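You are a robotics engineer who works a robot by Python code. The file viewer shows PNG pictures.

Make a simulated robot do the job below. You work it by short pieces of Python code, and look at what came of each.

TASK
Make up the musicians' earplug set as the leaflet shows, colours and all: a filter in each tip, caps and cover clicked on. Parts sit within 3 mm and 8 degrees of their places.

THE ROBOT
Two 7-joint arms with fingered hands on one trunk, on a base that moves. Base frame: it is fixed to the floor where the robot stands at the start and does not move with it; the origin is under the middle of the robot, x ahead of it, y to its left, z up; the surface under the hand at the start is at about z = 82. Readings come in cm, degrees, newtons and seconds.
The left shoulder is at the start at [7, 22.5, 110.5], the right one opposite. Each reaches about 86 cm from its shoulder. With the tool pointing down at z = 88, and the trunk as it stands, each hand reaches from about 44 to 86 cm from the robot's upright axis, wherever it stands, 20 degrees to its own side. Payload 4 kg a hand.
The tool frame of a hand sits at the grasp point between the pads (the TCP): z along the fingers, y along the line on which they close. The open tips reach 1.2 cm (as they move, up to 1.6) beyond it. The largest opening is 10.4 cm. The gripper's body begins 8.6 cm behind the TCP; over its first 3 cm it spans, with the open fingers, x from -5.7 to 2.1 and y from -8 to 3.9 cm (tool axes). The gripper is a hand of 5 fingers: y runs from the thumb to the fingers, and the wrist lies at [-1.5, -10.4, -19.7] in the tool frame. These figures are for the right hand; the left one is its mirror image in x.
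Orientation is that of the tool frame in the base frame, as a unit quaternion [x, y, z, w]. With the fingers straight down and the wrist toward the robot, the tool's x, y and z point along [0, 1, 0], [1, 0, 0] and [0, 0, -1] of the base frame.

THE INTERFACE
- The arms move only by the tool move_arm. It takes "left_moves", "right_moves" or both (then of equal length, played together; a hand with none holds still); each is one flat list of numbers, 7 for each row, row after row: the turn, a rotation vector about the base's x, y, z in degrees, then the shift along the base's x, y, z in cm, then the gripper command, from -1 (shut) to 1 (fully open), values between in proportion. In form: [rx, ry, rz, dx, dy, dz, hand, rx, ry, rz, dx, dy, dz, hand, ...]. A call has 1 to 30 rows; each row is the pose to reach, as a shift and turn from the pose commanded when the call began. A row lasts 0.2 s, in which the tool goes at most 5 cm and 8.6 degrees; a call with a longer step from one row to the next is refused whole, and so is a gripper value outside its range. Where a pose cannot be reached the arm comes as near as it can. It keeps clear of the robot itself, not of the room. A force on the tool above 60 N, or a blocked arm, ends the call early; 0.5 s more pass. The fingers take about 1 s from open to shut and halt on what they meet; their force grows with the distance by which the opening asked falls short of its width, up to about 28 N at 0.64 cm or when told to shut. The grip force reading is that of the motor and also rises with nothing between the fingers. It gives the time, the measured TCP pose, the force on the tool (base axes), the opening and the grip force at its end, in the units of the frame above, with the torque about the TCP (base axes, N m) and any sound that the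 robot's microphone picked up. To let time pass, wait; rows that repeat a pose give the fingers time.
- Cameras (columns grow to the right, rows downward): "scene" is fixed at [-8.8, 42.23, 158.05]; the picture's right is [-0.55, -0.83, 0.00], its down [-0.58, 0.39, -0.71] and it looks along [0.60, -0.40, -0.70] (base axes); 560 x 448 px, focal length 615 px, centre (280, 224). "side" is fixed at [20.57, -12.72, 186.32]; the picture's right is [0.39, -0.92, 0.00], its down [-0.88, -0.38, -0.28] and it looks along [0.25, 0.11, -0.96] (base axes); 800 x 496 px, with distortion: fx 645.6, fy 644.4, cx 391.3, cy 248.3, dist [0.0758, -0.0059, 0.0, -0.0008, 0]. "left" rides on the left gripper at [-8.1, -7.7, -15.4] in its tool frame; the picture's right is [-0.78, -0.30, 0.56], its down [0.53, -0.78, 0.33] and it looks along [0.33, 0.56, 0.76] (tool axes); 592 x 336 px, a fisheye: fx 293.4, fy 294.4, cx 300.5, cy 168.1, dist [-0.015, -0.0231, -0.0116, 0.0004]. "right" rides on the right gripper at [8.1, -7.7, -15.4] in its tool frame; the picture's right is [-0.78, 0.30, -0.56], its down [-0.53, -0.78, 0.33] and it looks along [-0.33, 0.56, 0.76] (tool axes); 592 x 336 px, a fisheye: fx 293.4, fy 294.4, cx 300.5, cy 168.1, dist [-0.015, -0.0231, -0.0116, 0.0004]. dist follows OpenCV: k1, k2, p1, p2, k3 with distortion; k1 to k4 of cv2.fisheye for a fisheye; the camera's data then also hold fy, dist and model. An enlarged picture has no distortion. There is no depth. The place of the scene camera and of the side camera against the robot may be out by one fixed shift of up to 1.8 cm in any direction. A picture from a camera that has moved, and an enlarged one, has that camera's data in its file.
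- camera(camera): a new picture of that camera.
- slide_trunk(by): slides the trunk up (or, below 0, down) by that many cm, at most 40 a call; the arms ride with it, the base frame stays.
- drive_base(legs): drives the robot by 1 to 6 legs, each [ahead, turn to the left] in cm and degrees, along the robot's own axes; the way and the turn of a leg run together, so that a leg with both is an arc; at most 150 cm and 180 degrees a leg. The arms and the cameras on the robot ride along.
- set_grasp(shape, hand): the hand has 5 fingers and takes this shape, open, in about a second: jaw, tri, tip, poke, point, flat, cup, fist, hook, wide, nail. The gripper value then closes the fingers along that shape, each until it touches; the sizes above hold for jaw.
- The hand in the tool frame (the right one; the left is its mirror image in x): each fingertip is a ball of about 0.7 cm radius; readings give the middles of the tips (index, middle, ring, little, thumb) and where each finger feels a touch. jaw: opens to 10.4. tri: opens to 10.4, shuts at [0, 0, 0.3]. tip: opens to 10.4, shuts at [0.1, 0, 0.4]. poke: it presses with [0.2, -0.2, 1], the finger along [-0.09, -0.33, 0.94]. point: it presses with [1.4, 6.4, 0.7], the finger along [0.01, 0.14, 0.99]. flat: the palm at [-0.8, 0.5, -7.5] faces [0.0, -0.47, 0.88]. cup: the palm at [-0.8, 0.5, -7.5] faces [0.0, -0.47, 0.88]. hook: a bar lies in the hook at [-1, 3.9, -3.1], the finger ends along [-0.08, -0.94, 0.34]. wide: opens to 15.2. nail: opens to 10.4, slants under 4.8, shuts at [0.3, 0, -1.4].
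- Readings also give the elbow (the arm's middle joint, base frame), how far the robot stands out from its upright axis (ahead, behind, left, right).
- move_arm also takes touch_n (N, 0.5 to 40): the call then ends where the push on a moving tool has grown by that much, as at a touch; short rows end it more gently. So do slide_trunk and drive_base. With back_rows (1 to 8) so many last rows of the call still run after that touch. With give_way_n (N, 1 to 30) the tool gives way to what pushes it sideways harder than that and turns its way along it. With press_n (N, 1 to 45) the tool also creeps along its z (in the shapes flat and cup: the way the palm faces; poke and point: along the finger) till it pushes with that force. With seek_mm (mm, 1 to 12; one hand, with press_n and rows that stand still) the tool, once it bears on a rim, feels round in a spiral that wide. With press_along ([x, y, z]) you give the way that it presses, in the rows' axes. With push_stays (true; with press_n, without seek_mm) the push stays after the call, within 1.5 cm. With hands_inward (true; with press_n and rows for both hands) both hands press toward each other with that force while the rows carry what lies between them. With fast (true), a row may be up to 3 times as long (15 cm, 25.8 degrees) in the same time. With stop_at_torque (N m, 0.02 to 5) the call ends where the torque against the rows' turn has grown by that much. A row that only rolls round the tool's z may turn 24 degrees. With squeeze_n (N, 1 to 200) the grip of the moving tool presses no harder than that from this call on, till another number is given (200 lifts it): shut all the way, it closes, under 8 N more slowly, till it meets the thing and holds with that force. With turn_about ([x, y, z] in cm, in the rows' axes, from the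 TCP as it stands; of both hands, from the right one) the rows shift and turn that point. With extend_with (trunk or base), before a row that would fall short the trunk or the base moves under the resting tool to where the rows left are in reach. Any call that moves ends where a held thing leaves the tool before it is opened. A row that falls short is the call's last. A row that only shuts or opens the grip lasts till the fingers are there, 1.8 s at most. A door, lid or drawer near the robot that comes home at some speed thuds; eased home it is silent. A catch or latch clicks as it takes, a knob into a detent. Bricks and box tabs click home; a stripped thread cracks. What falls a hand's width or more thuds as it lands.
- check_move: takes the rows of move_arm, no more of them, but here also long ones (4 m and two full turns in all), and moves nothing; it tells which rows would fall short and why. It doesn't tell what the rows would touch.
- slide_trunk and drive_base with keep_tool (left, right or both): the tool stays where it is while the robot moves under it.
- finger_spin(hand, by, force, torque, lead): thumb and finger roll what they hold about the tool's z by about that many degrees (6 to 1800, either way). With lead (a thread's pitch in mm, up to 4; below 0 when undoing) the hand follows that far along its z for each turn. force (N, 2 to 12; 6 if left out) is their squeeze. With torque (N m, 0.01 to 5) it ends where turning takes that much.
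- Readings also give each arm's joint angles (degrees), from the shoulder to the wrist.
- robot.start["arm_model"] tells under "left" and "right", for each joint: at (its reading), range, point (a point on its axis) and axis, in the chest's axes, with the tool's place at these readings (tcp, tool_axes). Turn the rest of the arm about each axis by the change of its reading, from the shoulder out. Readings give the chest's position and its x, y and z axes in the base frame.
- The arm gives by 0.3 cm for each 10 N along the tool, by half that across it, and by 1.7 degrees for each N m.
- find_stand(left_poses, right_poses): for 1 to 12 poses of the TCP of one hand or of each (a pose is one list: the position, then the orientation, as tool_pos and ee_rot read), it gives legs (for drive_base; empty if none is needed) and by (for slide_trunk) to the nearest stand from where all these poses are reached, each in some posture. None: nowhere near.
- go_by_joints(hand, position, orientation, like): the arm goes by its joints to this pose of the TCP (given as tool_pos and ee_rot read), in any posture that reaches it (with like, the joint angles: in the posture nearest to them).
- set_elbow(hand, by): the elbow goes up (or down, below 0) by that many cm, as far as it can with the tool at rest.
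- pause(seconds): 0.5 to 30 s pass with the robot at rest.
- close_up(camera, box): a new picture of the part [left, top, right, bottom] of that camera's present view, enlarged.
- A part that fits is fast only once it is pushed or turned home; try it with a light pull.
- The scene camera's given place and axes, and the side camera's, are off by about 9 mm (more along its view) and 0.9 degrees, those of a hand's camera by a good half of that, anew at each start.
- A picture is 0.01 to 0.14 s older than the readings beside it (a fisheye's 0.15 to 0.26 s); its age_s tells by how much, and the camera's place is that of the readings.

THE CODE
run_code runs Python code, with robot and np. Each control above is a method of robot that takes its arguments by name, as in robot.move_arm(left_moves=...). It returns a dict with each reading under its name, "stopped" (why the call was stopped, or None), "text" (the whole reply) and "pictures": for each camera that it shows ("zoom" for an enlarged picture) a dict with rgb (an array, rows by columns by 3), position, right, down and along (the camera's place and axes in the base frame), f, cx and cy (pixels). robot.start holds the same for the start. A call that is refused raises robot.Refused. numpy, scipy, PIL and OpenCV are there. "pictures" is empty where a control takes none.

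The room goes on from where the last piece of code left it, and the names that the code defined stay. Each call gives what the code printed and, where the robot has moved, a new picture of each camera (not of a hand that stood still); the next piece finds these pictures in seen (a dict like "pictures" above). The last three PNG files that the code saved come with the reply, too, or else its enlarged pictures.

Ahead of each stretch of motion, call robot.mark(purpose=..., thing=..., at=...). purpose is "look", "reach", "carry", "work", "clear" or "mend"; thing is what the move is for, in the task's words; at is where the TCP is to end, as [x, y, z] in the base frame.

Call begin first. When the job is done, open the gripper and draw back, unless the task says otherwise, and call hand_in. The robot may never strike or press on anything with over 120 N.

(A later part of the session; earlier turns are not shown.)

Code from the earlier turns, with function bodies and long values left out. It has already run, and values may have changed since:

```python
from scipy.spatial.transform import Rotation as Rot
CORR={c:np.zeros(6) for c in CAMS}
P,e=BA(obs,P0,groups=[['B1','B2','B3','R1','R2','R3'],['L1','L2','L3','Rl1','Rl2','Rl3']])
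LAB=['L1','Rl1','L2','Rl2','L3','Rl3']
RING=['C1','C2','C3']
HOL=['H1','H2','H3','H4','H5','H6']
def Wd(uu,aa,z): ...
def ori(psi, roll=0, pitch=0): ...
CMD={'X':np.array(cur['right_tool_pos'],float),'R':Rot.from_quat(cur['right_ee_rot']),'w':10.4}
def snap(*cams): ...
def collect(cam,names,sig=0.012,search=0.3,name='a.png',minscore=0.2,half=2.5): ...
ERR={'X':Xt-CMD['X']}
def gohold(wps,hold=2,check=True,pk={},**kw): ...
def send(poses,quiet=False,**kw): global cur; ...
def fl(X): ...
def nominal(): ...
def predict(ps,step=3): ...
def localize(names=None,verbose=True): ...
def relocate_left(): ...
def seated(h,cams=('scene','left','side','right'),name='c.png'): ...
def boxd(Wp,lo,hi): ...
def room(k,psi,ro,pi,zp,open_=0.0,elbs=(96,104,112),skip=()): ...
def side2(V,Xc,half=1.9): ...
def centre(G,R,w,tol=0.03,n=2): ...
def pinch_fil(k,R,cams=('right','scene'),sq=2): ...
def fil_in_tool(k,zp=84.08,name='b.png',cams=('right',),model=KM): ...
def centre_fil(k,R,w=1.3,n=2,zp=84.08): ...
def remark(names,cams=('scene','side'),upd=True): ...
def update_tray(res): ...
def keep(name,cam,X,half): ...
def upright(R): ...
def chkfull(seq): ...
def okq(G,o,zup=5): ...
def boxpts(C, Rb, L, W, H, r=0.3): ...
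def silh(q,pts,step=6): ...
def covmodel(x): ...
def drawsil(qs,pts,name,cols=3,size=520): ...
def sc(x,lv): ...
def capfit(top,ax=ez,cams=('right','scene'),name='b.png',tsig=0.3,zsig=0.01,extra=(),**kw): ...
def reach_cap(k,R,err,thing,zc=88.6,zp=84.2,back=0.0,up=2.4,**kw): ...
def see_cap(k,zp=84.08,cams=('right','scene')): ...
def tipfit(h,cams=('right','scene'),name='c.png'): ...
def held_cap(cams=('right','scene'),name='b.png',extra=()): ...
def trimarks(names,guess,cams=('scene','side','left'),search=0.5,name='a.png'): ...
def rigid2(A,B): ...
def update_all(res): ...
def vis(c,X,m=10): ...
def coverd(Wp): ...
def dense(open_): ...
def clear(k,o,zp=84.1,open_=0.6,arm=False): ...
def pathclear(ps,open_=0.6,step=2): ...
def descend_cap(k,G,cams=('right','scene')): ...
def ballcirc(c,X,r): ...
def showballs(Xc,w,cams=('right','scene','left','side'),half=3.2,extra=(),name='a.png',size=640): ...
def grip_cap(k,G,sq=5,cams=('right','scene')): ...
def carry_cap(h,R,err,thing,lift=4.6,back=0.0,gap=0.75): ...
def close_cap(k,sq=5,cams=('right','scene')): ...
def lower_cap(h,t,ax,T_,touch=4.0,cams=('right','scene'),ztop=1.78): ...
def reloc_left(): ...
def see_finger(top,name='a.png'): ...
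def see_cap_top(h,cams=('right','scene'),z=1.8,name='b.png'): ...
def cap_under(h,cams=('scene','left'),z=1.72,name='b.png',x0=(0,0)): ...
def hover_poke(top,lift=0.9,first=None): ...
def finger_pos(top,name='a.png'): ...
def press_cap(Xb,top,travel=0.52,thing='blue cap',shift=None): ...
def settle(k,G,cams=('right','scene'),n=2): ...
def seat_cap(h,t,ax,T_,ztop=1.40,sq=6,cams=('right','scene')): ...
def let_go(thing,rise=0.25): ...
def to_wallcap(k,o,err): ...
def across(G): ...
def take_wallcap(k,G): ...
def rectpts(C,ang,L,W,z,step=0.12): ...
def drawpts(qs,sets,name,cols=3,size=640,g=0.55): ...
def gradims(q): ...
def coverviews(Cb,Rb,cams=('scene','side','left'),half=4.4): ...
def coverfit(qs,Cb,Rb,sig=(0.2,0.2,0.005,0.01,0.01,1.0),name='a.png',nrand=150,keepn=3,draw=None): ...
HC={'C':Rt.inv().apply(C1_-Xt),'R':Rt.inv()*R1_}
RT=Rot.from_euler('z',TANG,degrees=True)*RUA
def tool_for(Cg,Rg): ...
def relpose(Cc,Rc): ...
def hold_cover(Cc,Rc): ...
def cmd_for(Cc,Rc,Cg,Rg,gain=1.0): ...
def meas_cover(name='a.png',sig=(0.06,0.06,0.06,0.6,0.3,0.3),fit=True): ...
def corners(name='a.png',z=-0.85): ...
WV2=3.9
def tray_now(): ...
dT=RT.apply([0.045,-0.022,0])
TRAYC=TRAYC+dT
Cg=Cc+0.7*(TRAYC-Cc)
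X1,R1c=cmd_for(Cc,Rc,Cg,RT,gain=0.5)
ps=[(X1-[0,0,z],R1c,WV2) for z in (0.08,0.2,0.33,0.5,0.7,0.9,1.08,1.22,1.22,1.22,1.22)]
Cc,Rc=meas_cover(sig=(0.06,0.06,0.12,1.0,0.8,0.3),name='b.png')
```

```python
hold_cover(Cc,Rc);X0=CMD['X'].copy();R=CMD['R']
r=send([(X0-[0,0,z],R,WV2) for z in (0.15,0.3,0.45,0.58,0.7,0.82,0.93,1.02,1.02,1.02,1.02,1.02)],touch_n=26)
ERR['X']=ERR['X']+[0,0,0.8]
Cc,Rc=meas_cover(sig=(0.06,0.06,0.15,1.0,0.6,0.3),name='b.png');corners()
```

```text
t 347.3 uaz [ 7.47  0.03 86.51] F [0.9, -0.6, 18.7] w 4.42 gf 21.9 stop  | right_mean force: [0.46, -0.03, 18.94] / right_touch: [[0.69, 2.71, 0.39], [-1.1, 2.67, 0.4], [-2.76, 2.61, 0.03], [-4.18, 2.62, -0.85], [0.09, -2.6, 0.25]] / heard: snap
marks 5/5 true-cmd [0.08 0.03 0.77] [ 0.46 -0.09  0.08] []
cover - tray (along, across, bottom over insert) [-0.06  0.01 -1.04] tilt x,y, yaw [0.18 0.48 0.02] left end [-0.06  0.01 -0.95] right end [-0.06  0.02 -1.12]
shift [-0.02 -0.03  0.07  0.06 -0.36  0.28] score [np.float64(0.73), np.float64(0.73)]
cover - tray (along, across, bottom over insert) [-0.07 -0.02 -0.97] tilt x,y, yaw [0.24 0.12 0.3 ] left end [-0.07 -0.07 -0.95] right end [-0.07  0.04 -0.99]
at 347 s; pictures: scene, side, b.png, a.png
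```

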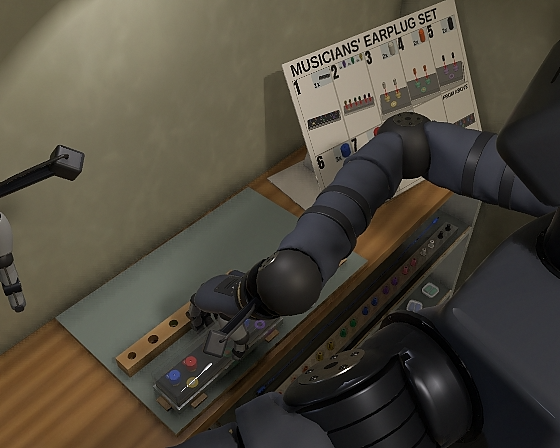

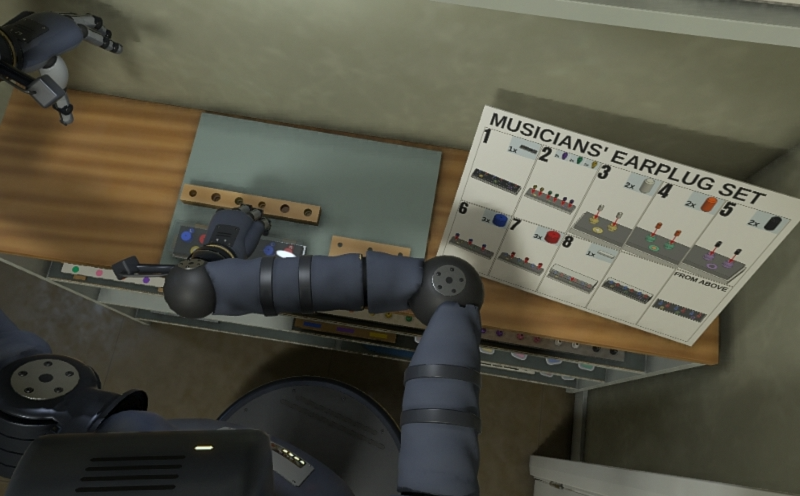

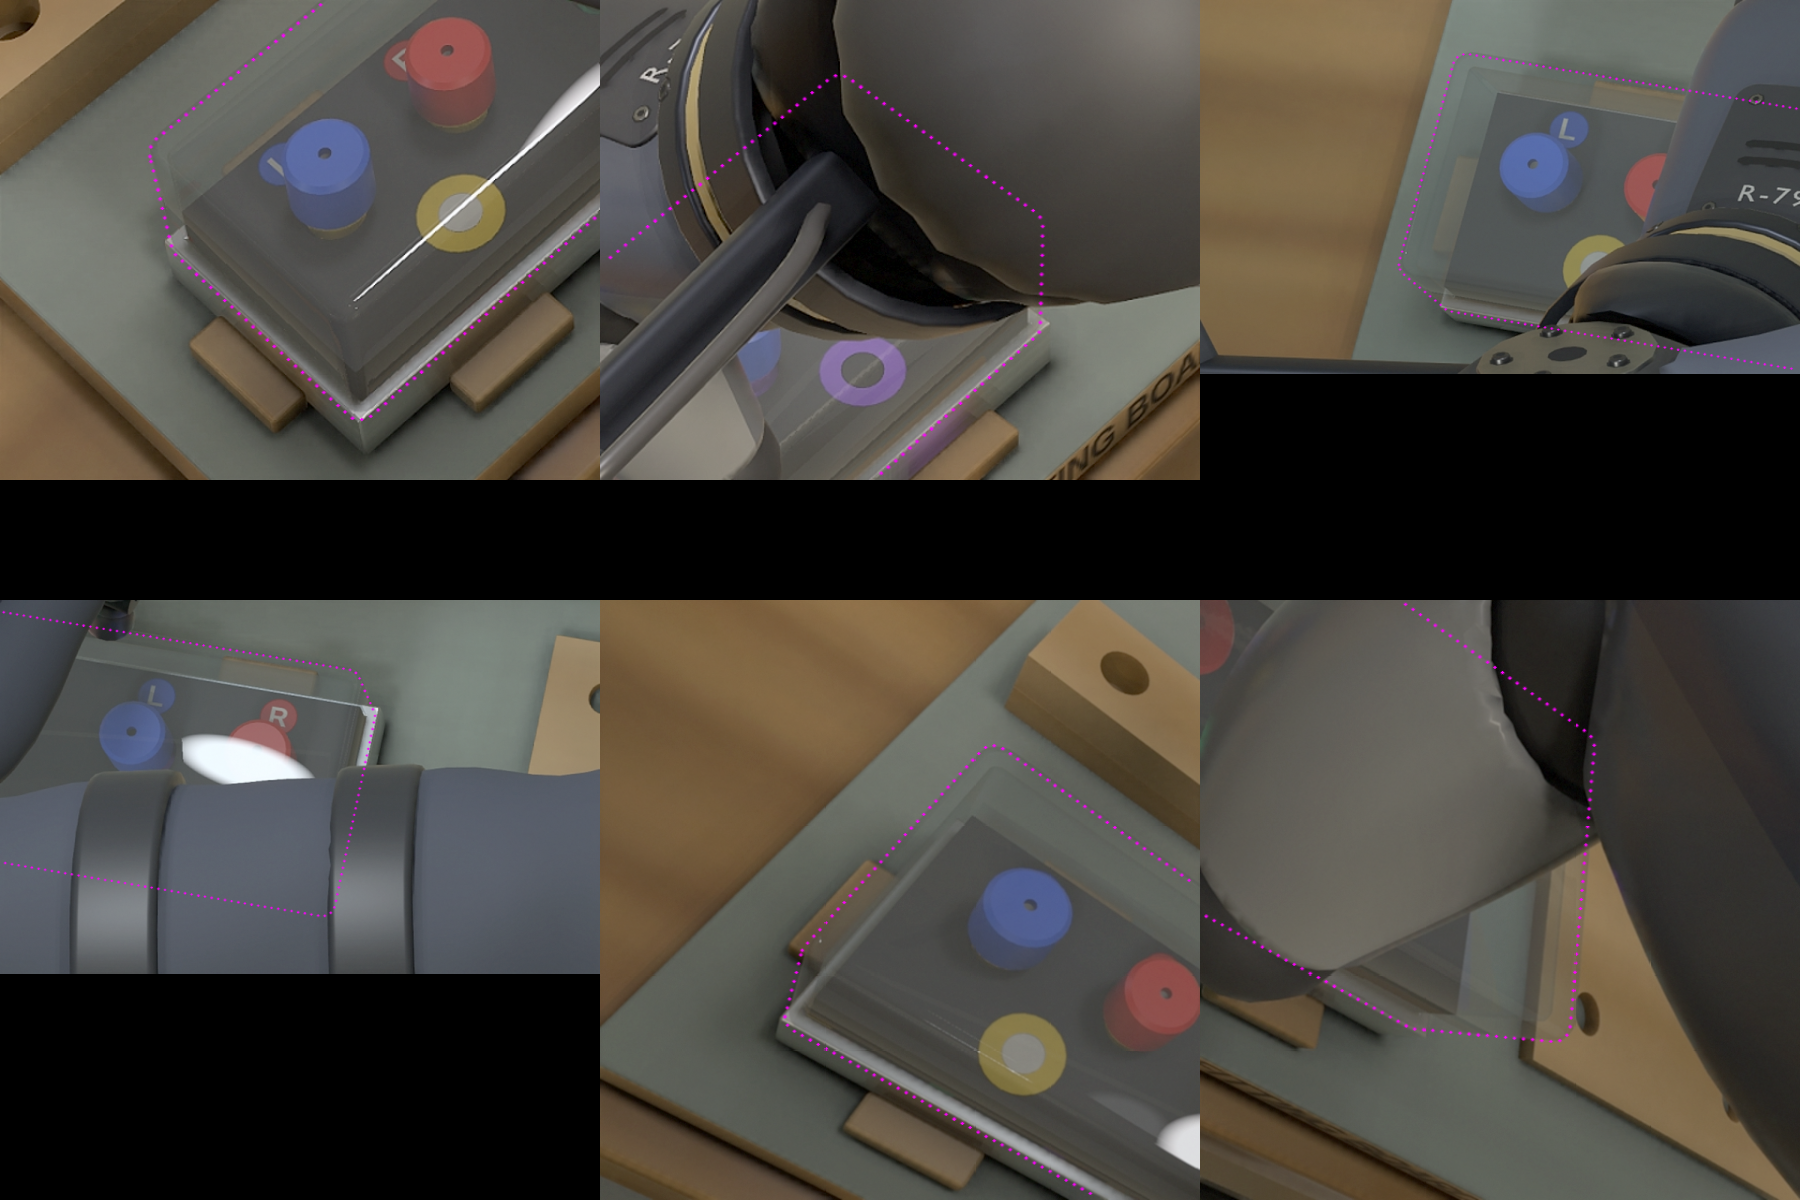

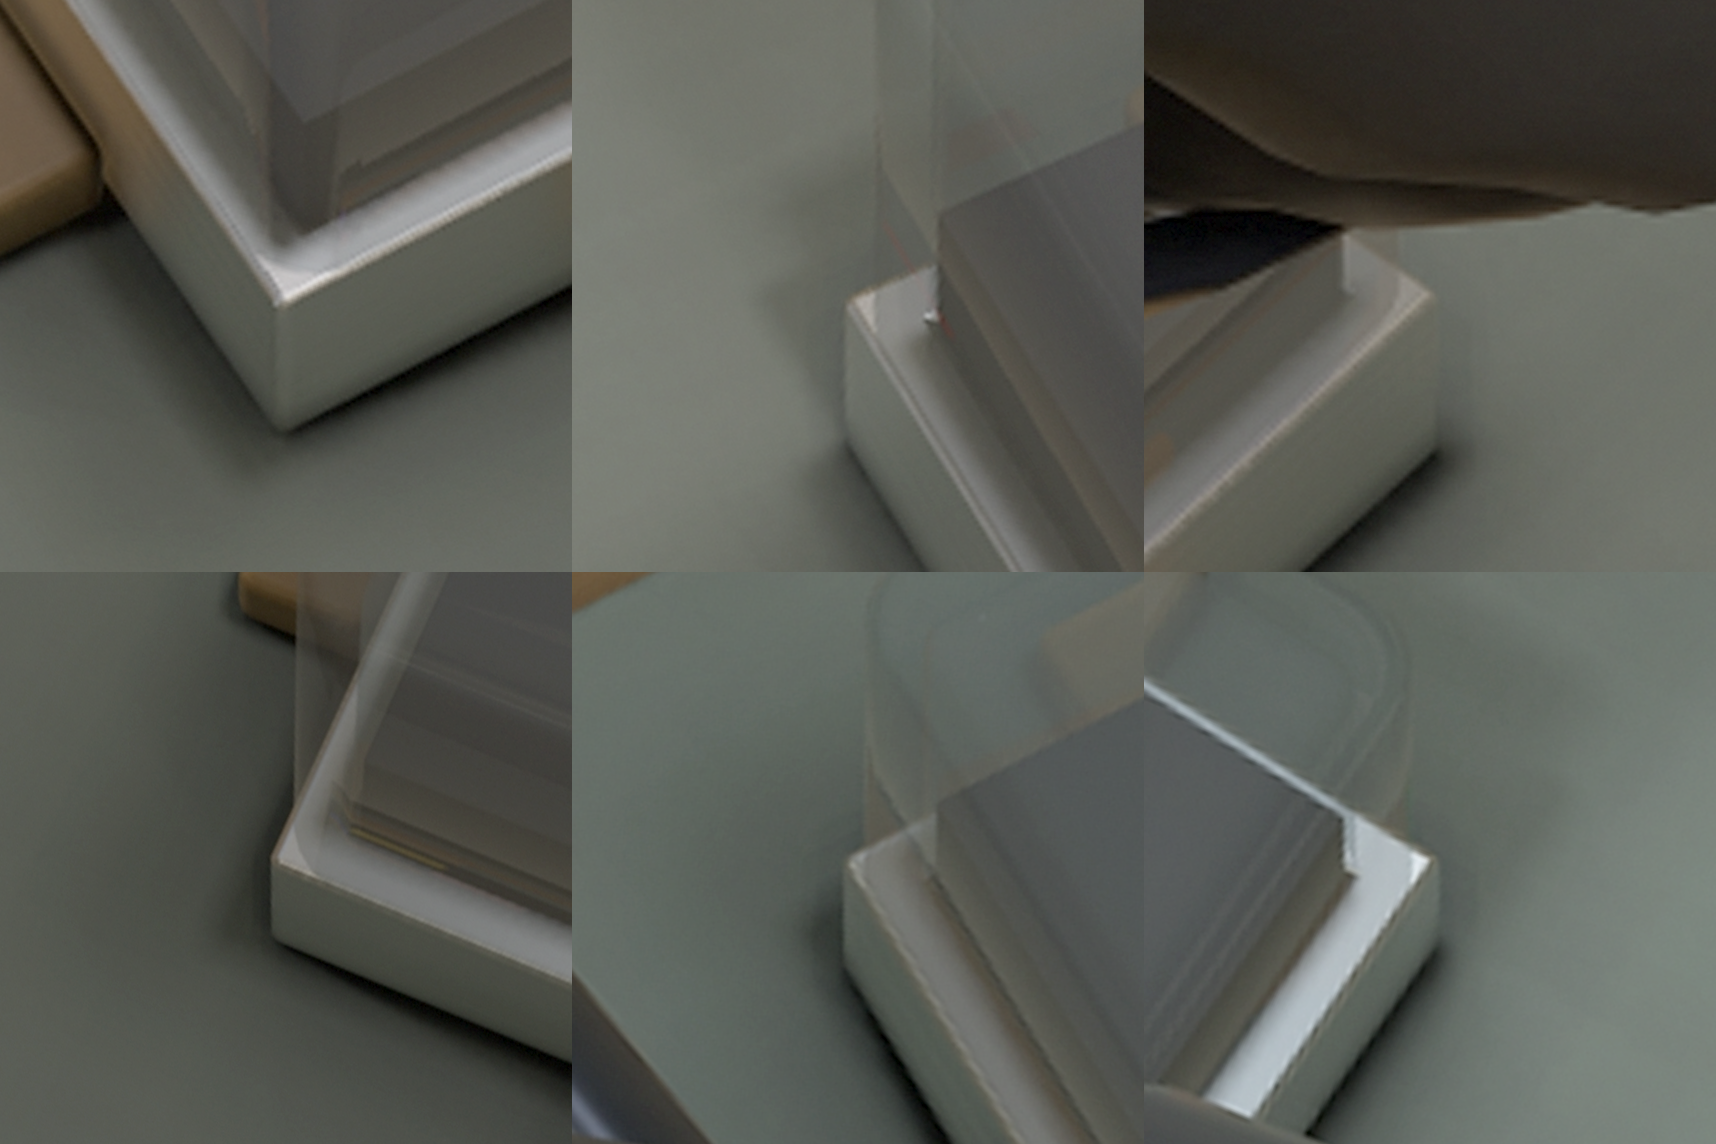

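```python
hold_cover(Cc,Rc);X0=CMD['X'].copy();R=CMD['R']
r=send([(X0+[0,0,z],R,WV2) for z in (0.25,0.55,0.82,1.02,1.16,1.27,1.27,1.27,1.27,1.27)])
ERR['X']=np.array([0.08,0.0,-0.24])
Xt,Rt=localize(['S1','S2','S3','S4','S5','S6','D1','D4']);snap('scene','side');relpose(Xt+Rt.apply(HC['C']),Rt*HC['R'])
corners()
```

```text
t 349.4 uaz [ 7.53  0.07 86.81] F [-0.5, -0.6, -2.1] w 4.43 gf 21.7 stop  | right_mean force: [-0.36, -0.54, -1.97] / right_touch: [[0.69, 2.73, 0.44], [-1.14, 2.72, 0.39], [-2.86, 2.57, 0.02], [-4.19, 2.55, -0.68], [0.08, -2.72, 0.32]]
marks 4/4 true-cmd [ 0.13  0.03 -0.24] [ 0.21 -0.07  0.04] []
cover - tray (along, across, bottom over insert) [-0.05  0.03 -0.71] tilt x,y, yaw [ 0.17 -0.12  0.26] left end [-0.05 -0.01 -0.73] right end [-0.05  0.08 -0.69]
at 349 s; pictures: scene, right, side, a.png
```

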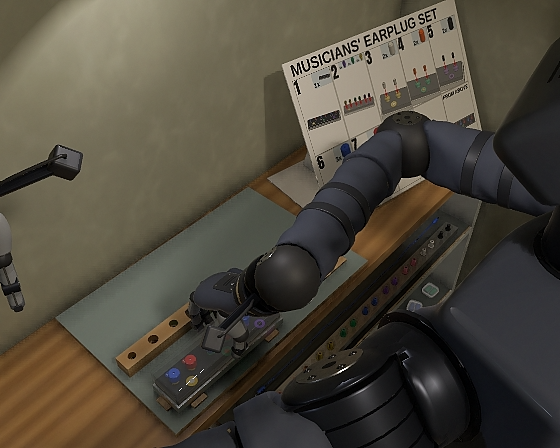

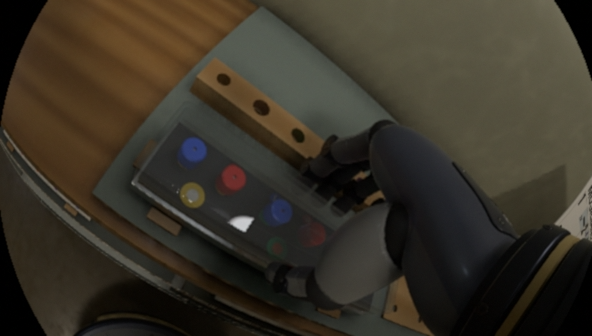

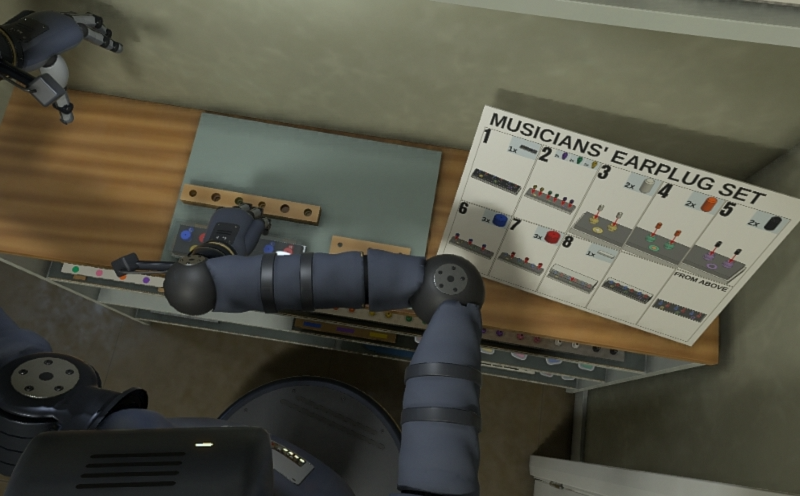

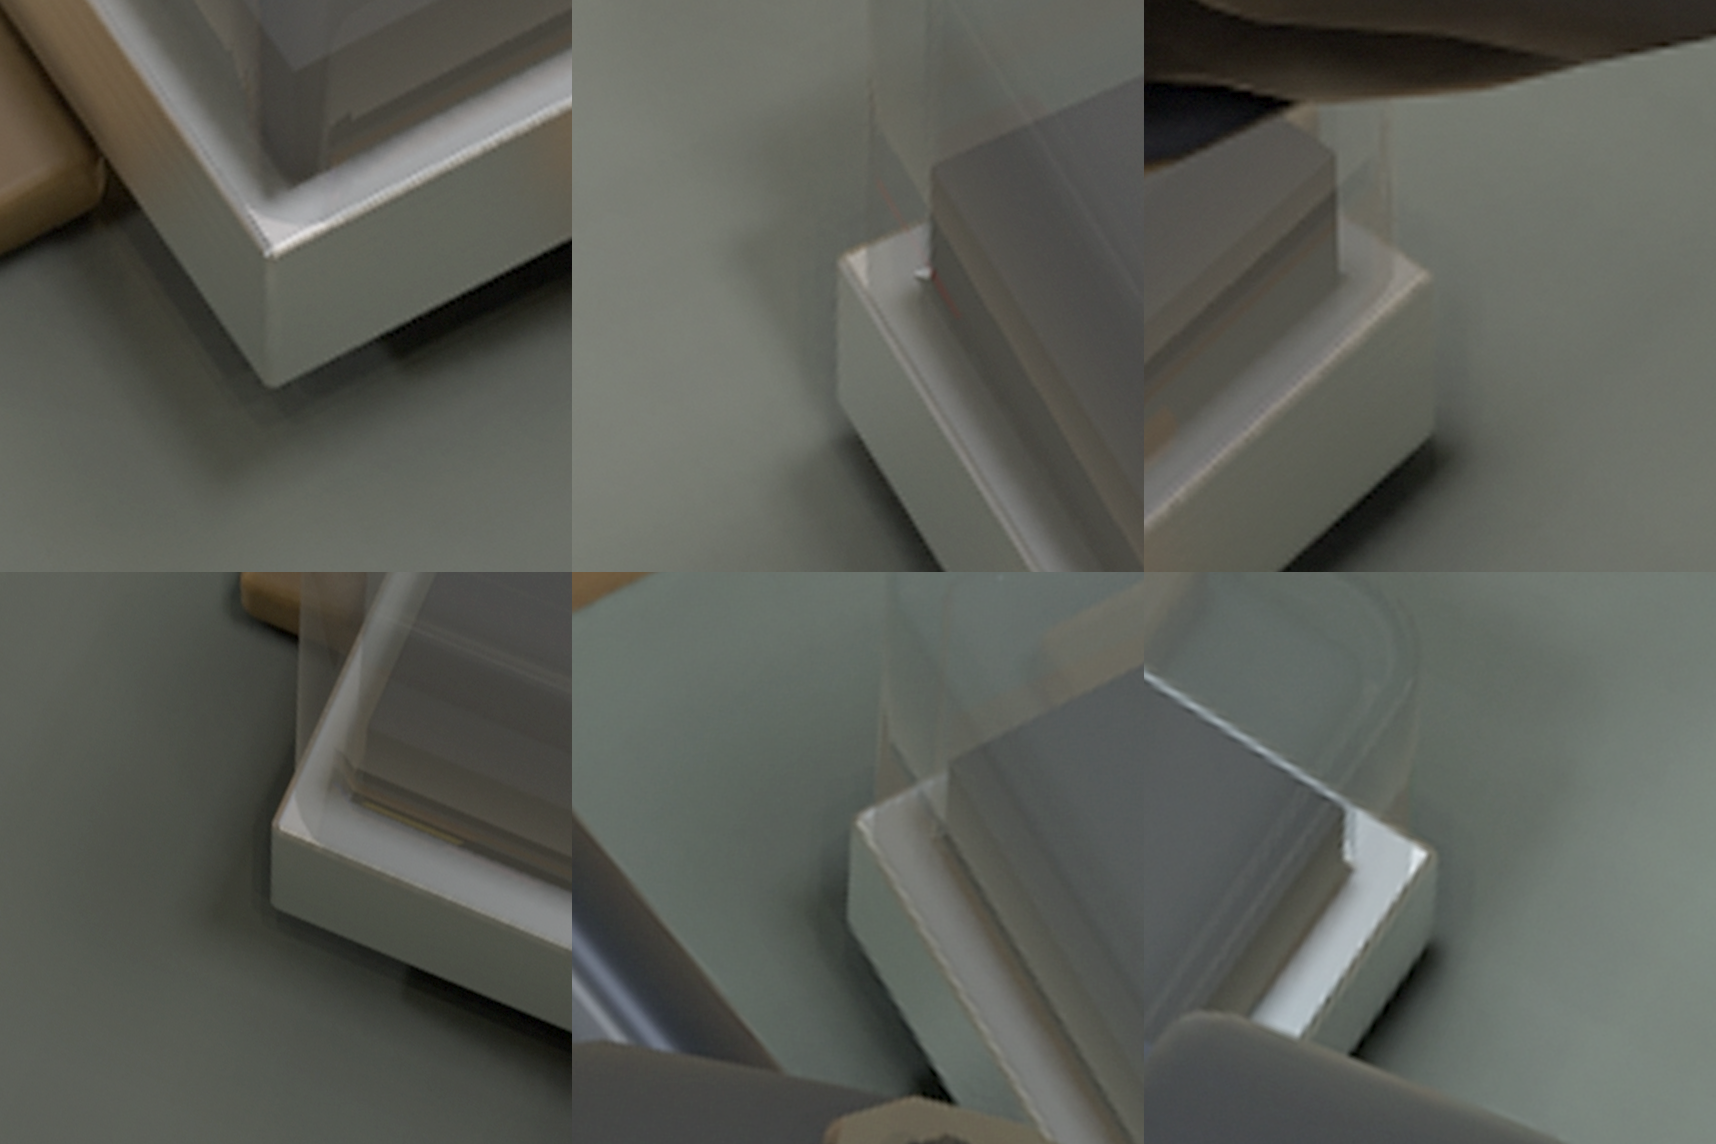

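```python
X0=CMD['X'].copy();R=CMD['R']
robot.mark(purpose='carry',thing='covered tray',at=fl(X0-[0,0,0.42]))
r=send([(X0-[0.02,0.01,z],R,WV2) for z in (0.12,0.25,0.36,0.42,0.42,0.42)])
if r['right_mean force'][2]>-0.6:
    X1=CMD['X'].copy();Xe=Wd(17,11,99);Re=ori(10,0,1)
    robot.mark(purpose='clear',thing='cover',at=fl(Xe))
    send([(X1,R,7.6)],quiet=True)
    gohold([(X1+[0,0,4.5],R,8.5,1.5),(Xe,Re,10.4,3.0)],hold=2,pk=dict(vstart=0.6,vend=0.5,acc=0.7,blend=2.0))
```

```text
t 350.7 uaz [ 7.51  0.01 86.6 ] F [-0.7, 0.4, 3.5] w 4.46 gf 21.9 stop  | right_mean force: [-0.89, -0.53, 3.98] / right_touch: [[0.57, 2.74, 0.39], [-1.02, 2.72, 0.4], [-2.79, 2.58, -0.03], [-4.18, 2.56, -0.75], [0.13, -2.7, 0.3]]
t 355.4 uaz [17.07 11.   98.83] F [-0.3, 0.9, -0.2] w 10.18 gf 0.1 stop  | right_mean force: [-0.43, 0.13, -0.45]
at 355 s; pictures: scene, right, side
```

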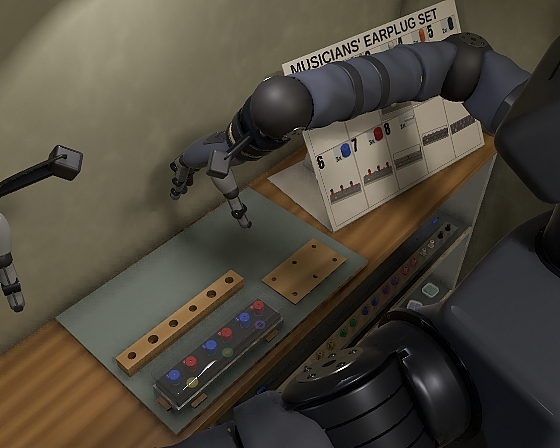

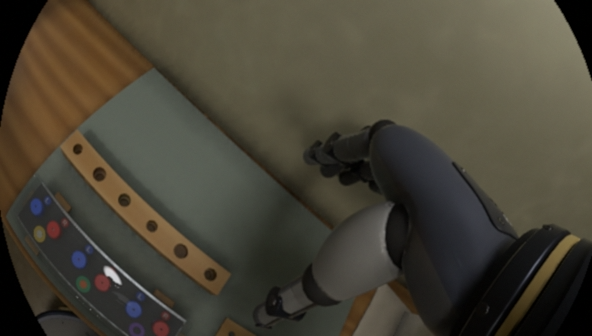

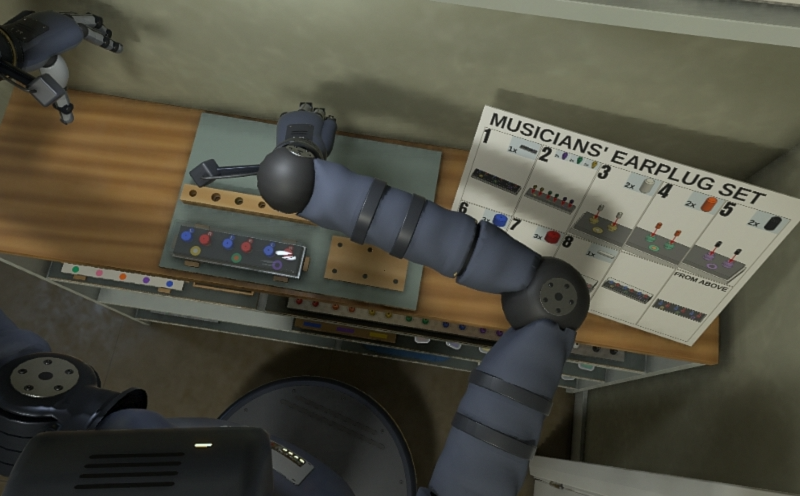

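```python
import traceback
try:
    snap()
except Exception as e:
    traceback.print_exc()
for fn in ('reloc_left','tray_now'):
    try:
        print(fn, globals()[fn]())
    except Exception as e:
        print(fn,'err',e)
try:
    for h in HOL:
        print(h, see_cap_top(h,cams=('scene','side'),z=1.77))
except Exception as e:
    traceback.print_exc()
try:
    print(corners())
except Exception as e:
    traceback.print_exc()
```

```text
left marks 6 6 0.01
reloc_left None
scene C1 0.26 [-0.02  0.01]
scene C2 0.25 [-0.02 -0.04]
scene C3 0.26 [-0.01 -0.08]
side L1 0.22 [-0.01  0.  ]
side Rl1 0.2 [-0.01 -0.02]
side C1 0.27 [-0.03 -0.  ]
side L2 0.21 [-0.01 -0.03]
side Rl2 0.2 [-0.01 -0.05]
side C2 0.25 [-0.03 -0.04]
side L3 0.19 [-0.01 -0.08]
side C3 0.26 [-0.03 -0.08]
tray_now None
fit shift [-0.   -0.03  0.01] tilt xy deg [0.27 0.05] score 0.66
H1 top - hole [-0.   -0.03  1.78] lean 0.3
H1 (array([34.71, 28.25, 86.92]), array([0., 0., 1.]))
fit shift [-0.02  0.07  0.  ] tilt xy deg [ 0.38 -0.02] score 0.63
H2 top - hole [-0.02  0.07  1.77] lean 0.4
H2 (array([35.4 , 25.44, 86.92]), array([ 0.01, -0.  ,  1.  ]))
fit shift [-0.06 -0.05  0.01] tilt xy deg [ 0.35 -0.02] score 0.66
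H3 top - hole [-0.06 -0.05  1.78] lean 0.3
H3 (array([36.2 , 21.84, 86.92]), array([ 0.01, -0.  ,  1.  ]))
fit shift [-0.1   0.    0.01] tilt xy deg [0.08 0.03] score 0.66
H4 top - hole [-0.1   0.    1.78] lean 0.1
H4 (array([36.88, 18.99, 86.93]), array([0., 0., 1.]))
fit shift [-0.08 -0.02  0.  ] tilt xy deg [0.21 0.05] score 0.64
H5 top - hole [-0.08 -0.02  1.77] lean 0.2
H5 (array([37.74, 15.48, 86.92]), array([0., 0., 1.]))
fit shift [-0.02 -0.03  0.  ] tilt xy deg [0.24 0.16] score 0.64
H6 top - hole [-0.02 -0.03  1.77] lean 0.3
H6 (array([38.5 , 12.57, 86.93]), array([0., 0., 1.]))
None
at 355 s; pictures: b.png, a.png
```

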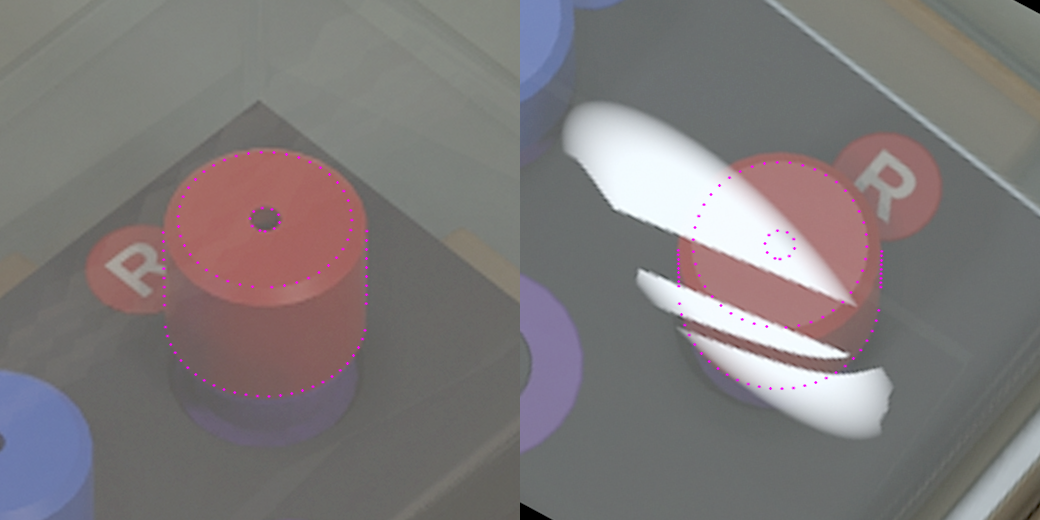

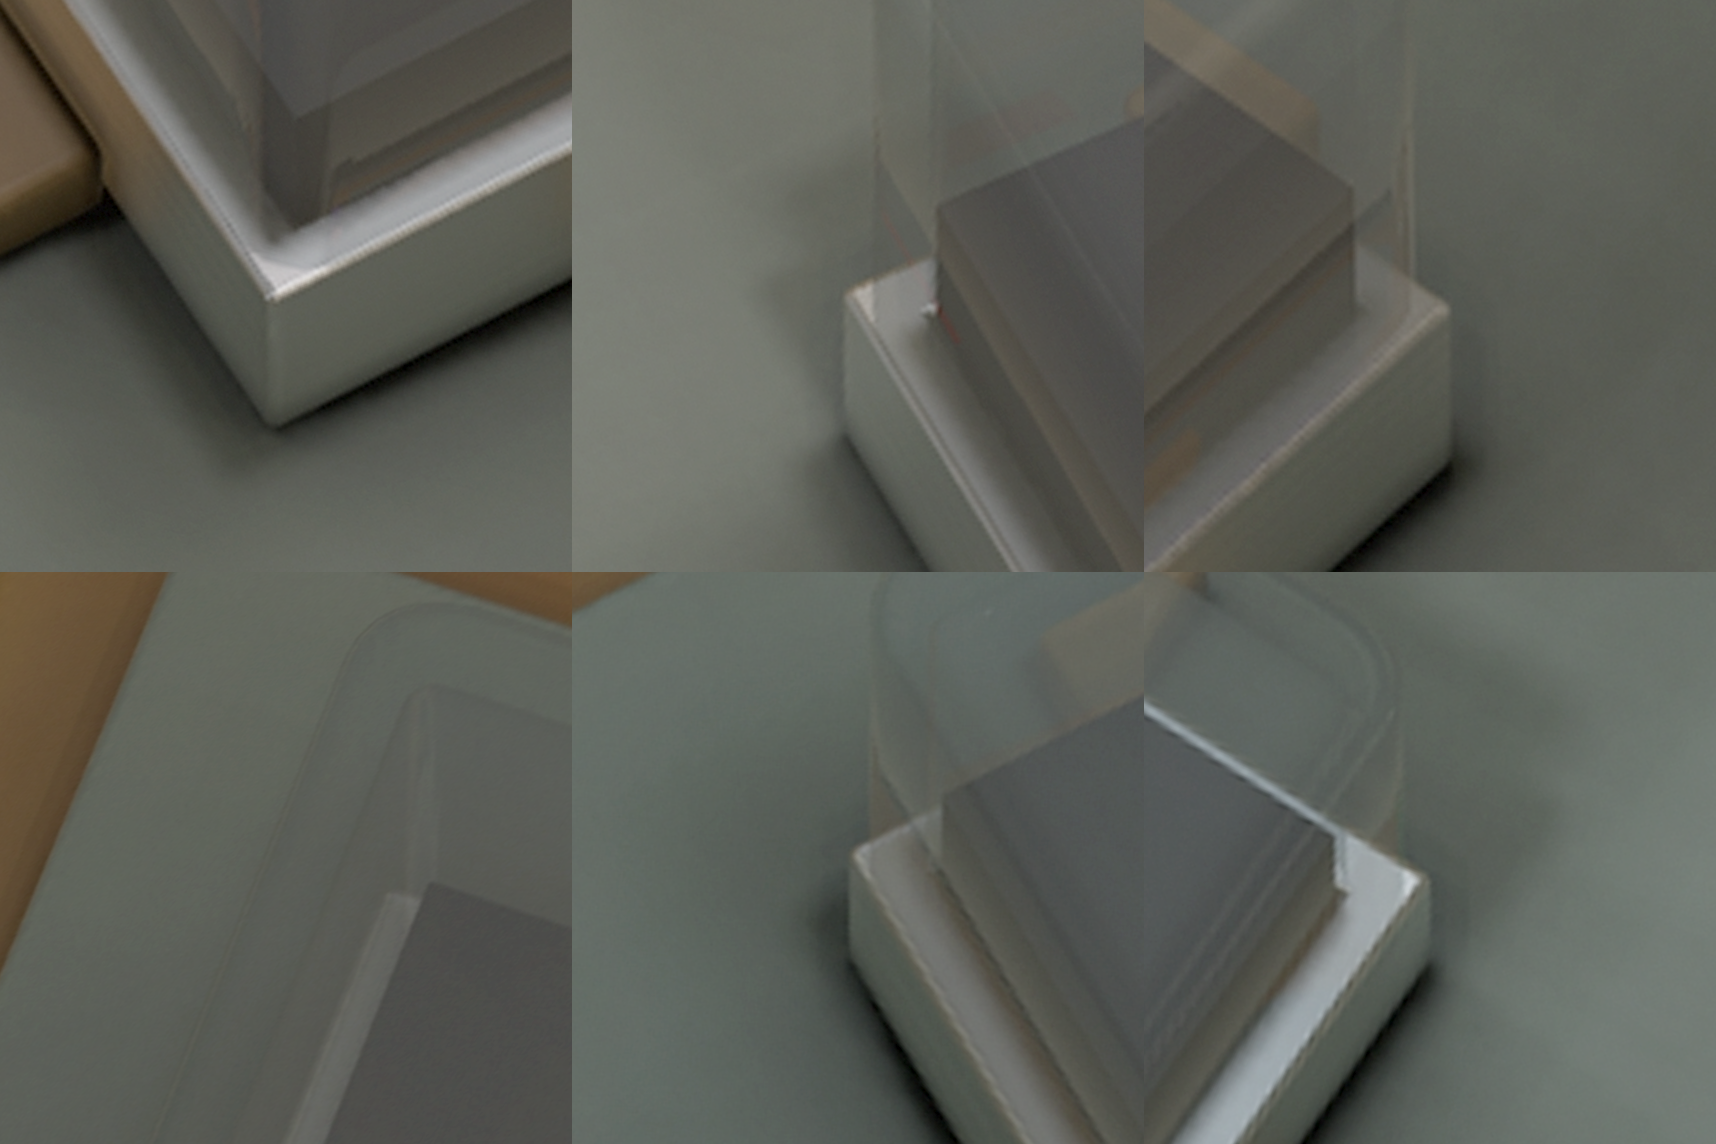

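```python
from PIL import Image
r1=robot.camera(camera='scene'); r2=robot.camera(camera='side')
a=Image.fromarray(r1['pictures']['scene']['rgb']); b=Image.fromarray(r2['pictures']['side']['rgb'])
a.resize((1120,896),Image.LANCZOS).save('fin_scene.png'); b.resize((1600,992),Image.LANCZOS).save('fin_side.png')
```

```text
at 355 s; pictures: fin_scene.png, fin_side.png
```

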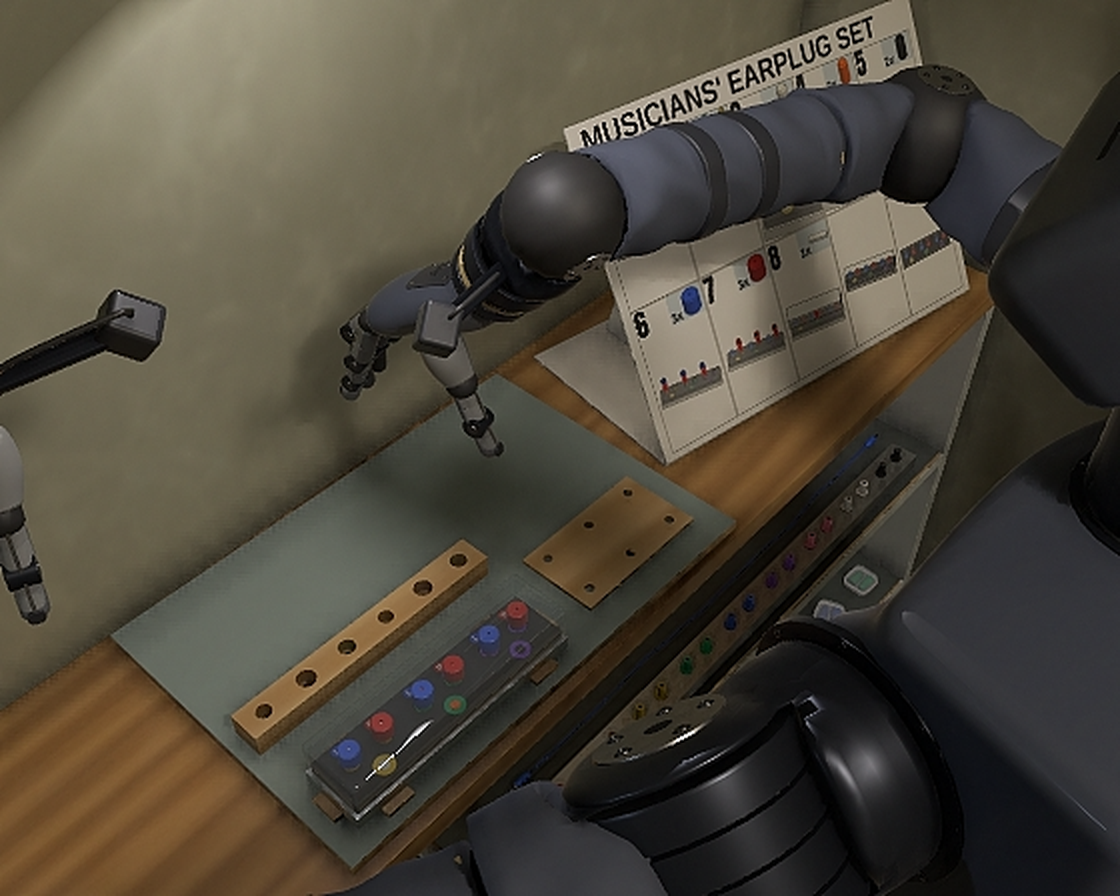

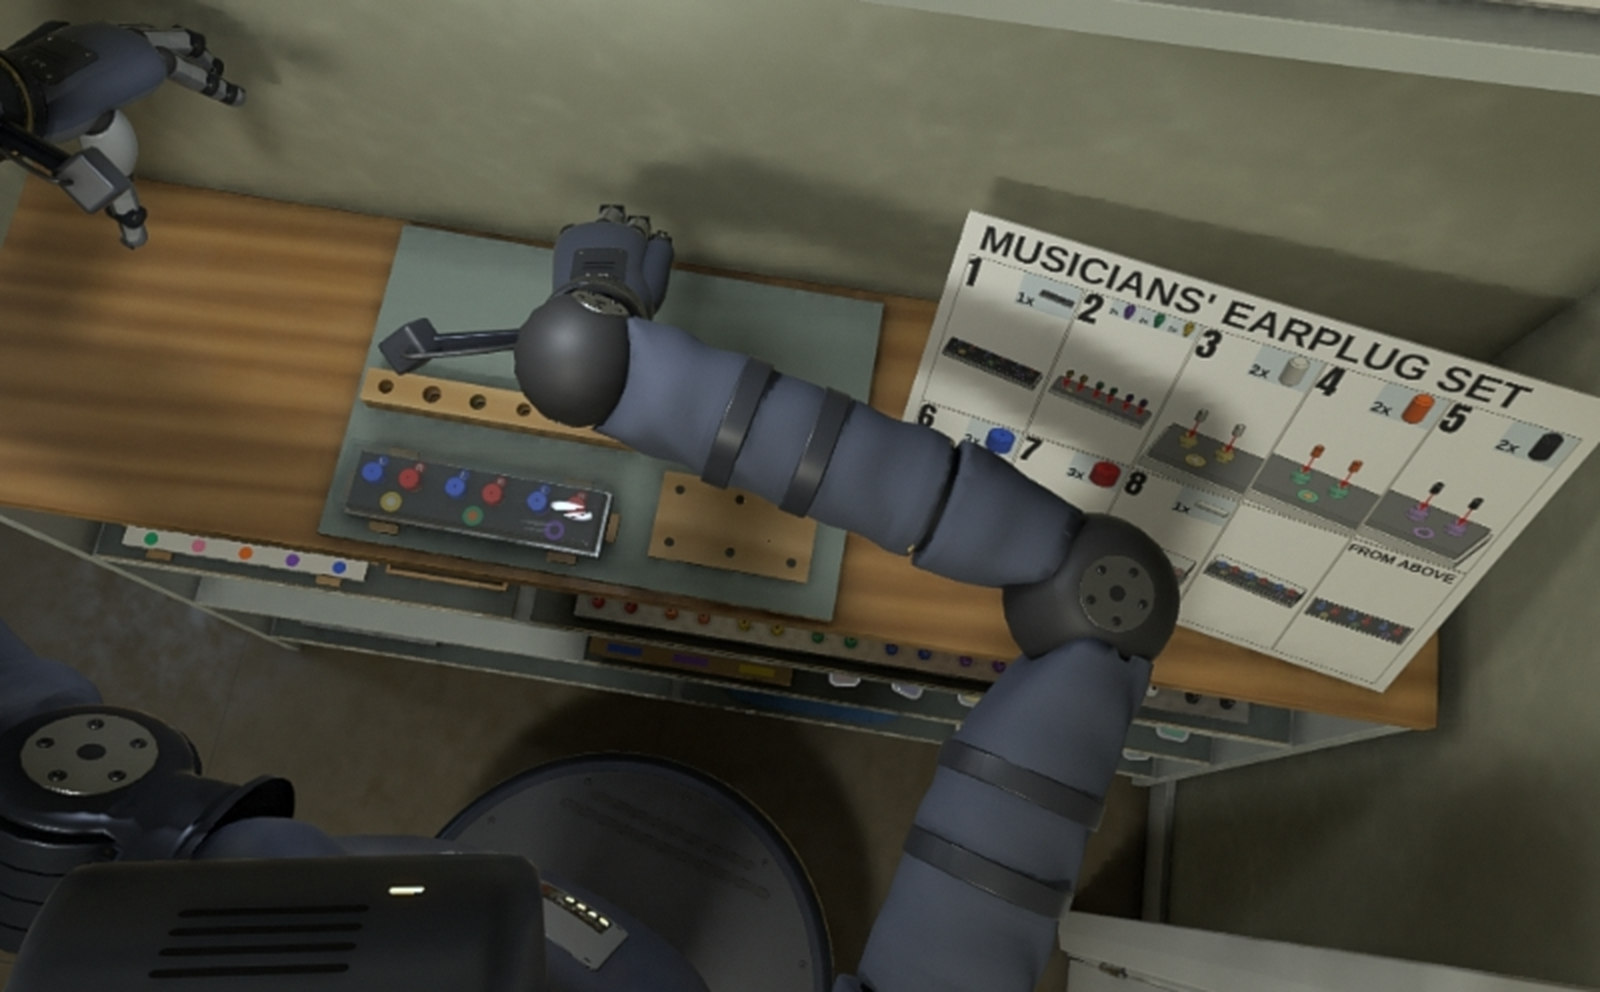

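Request:
hand_in()

```text
Handed in.
```

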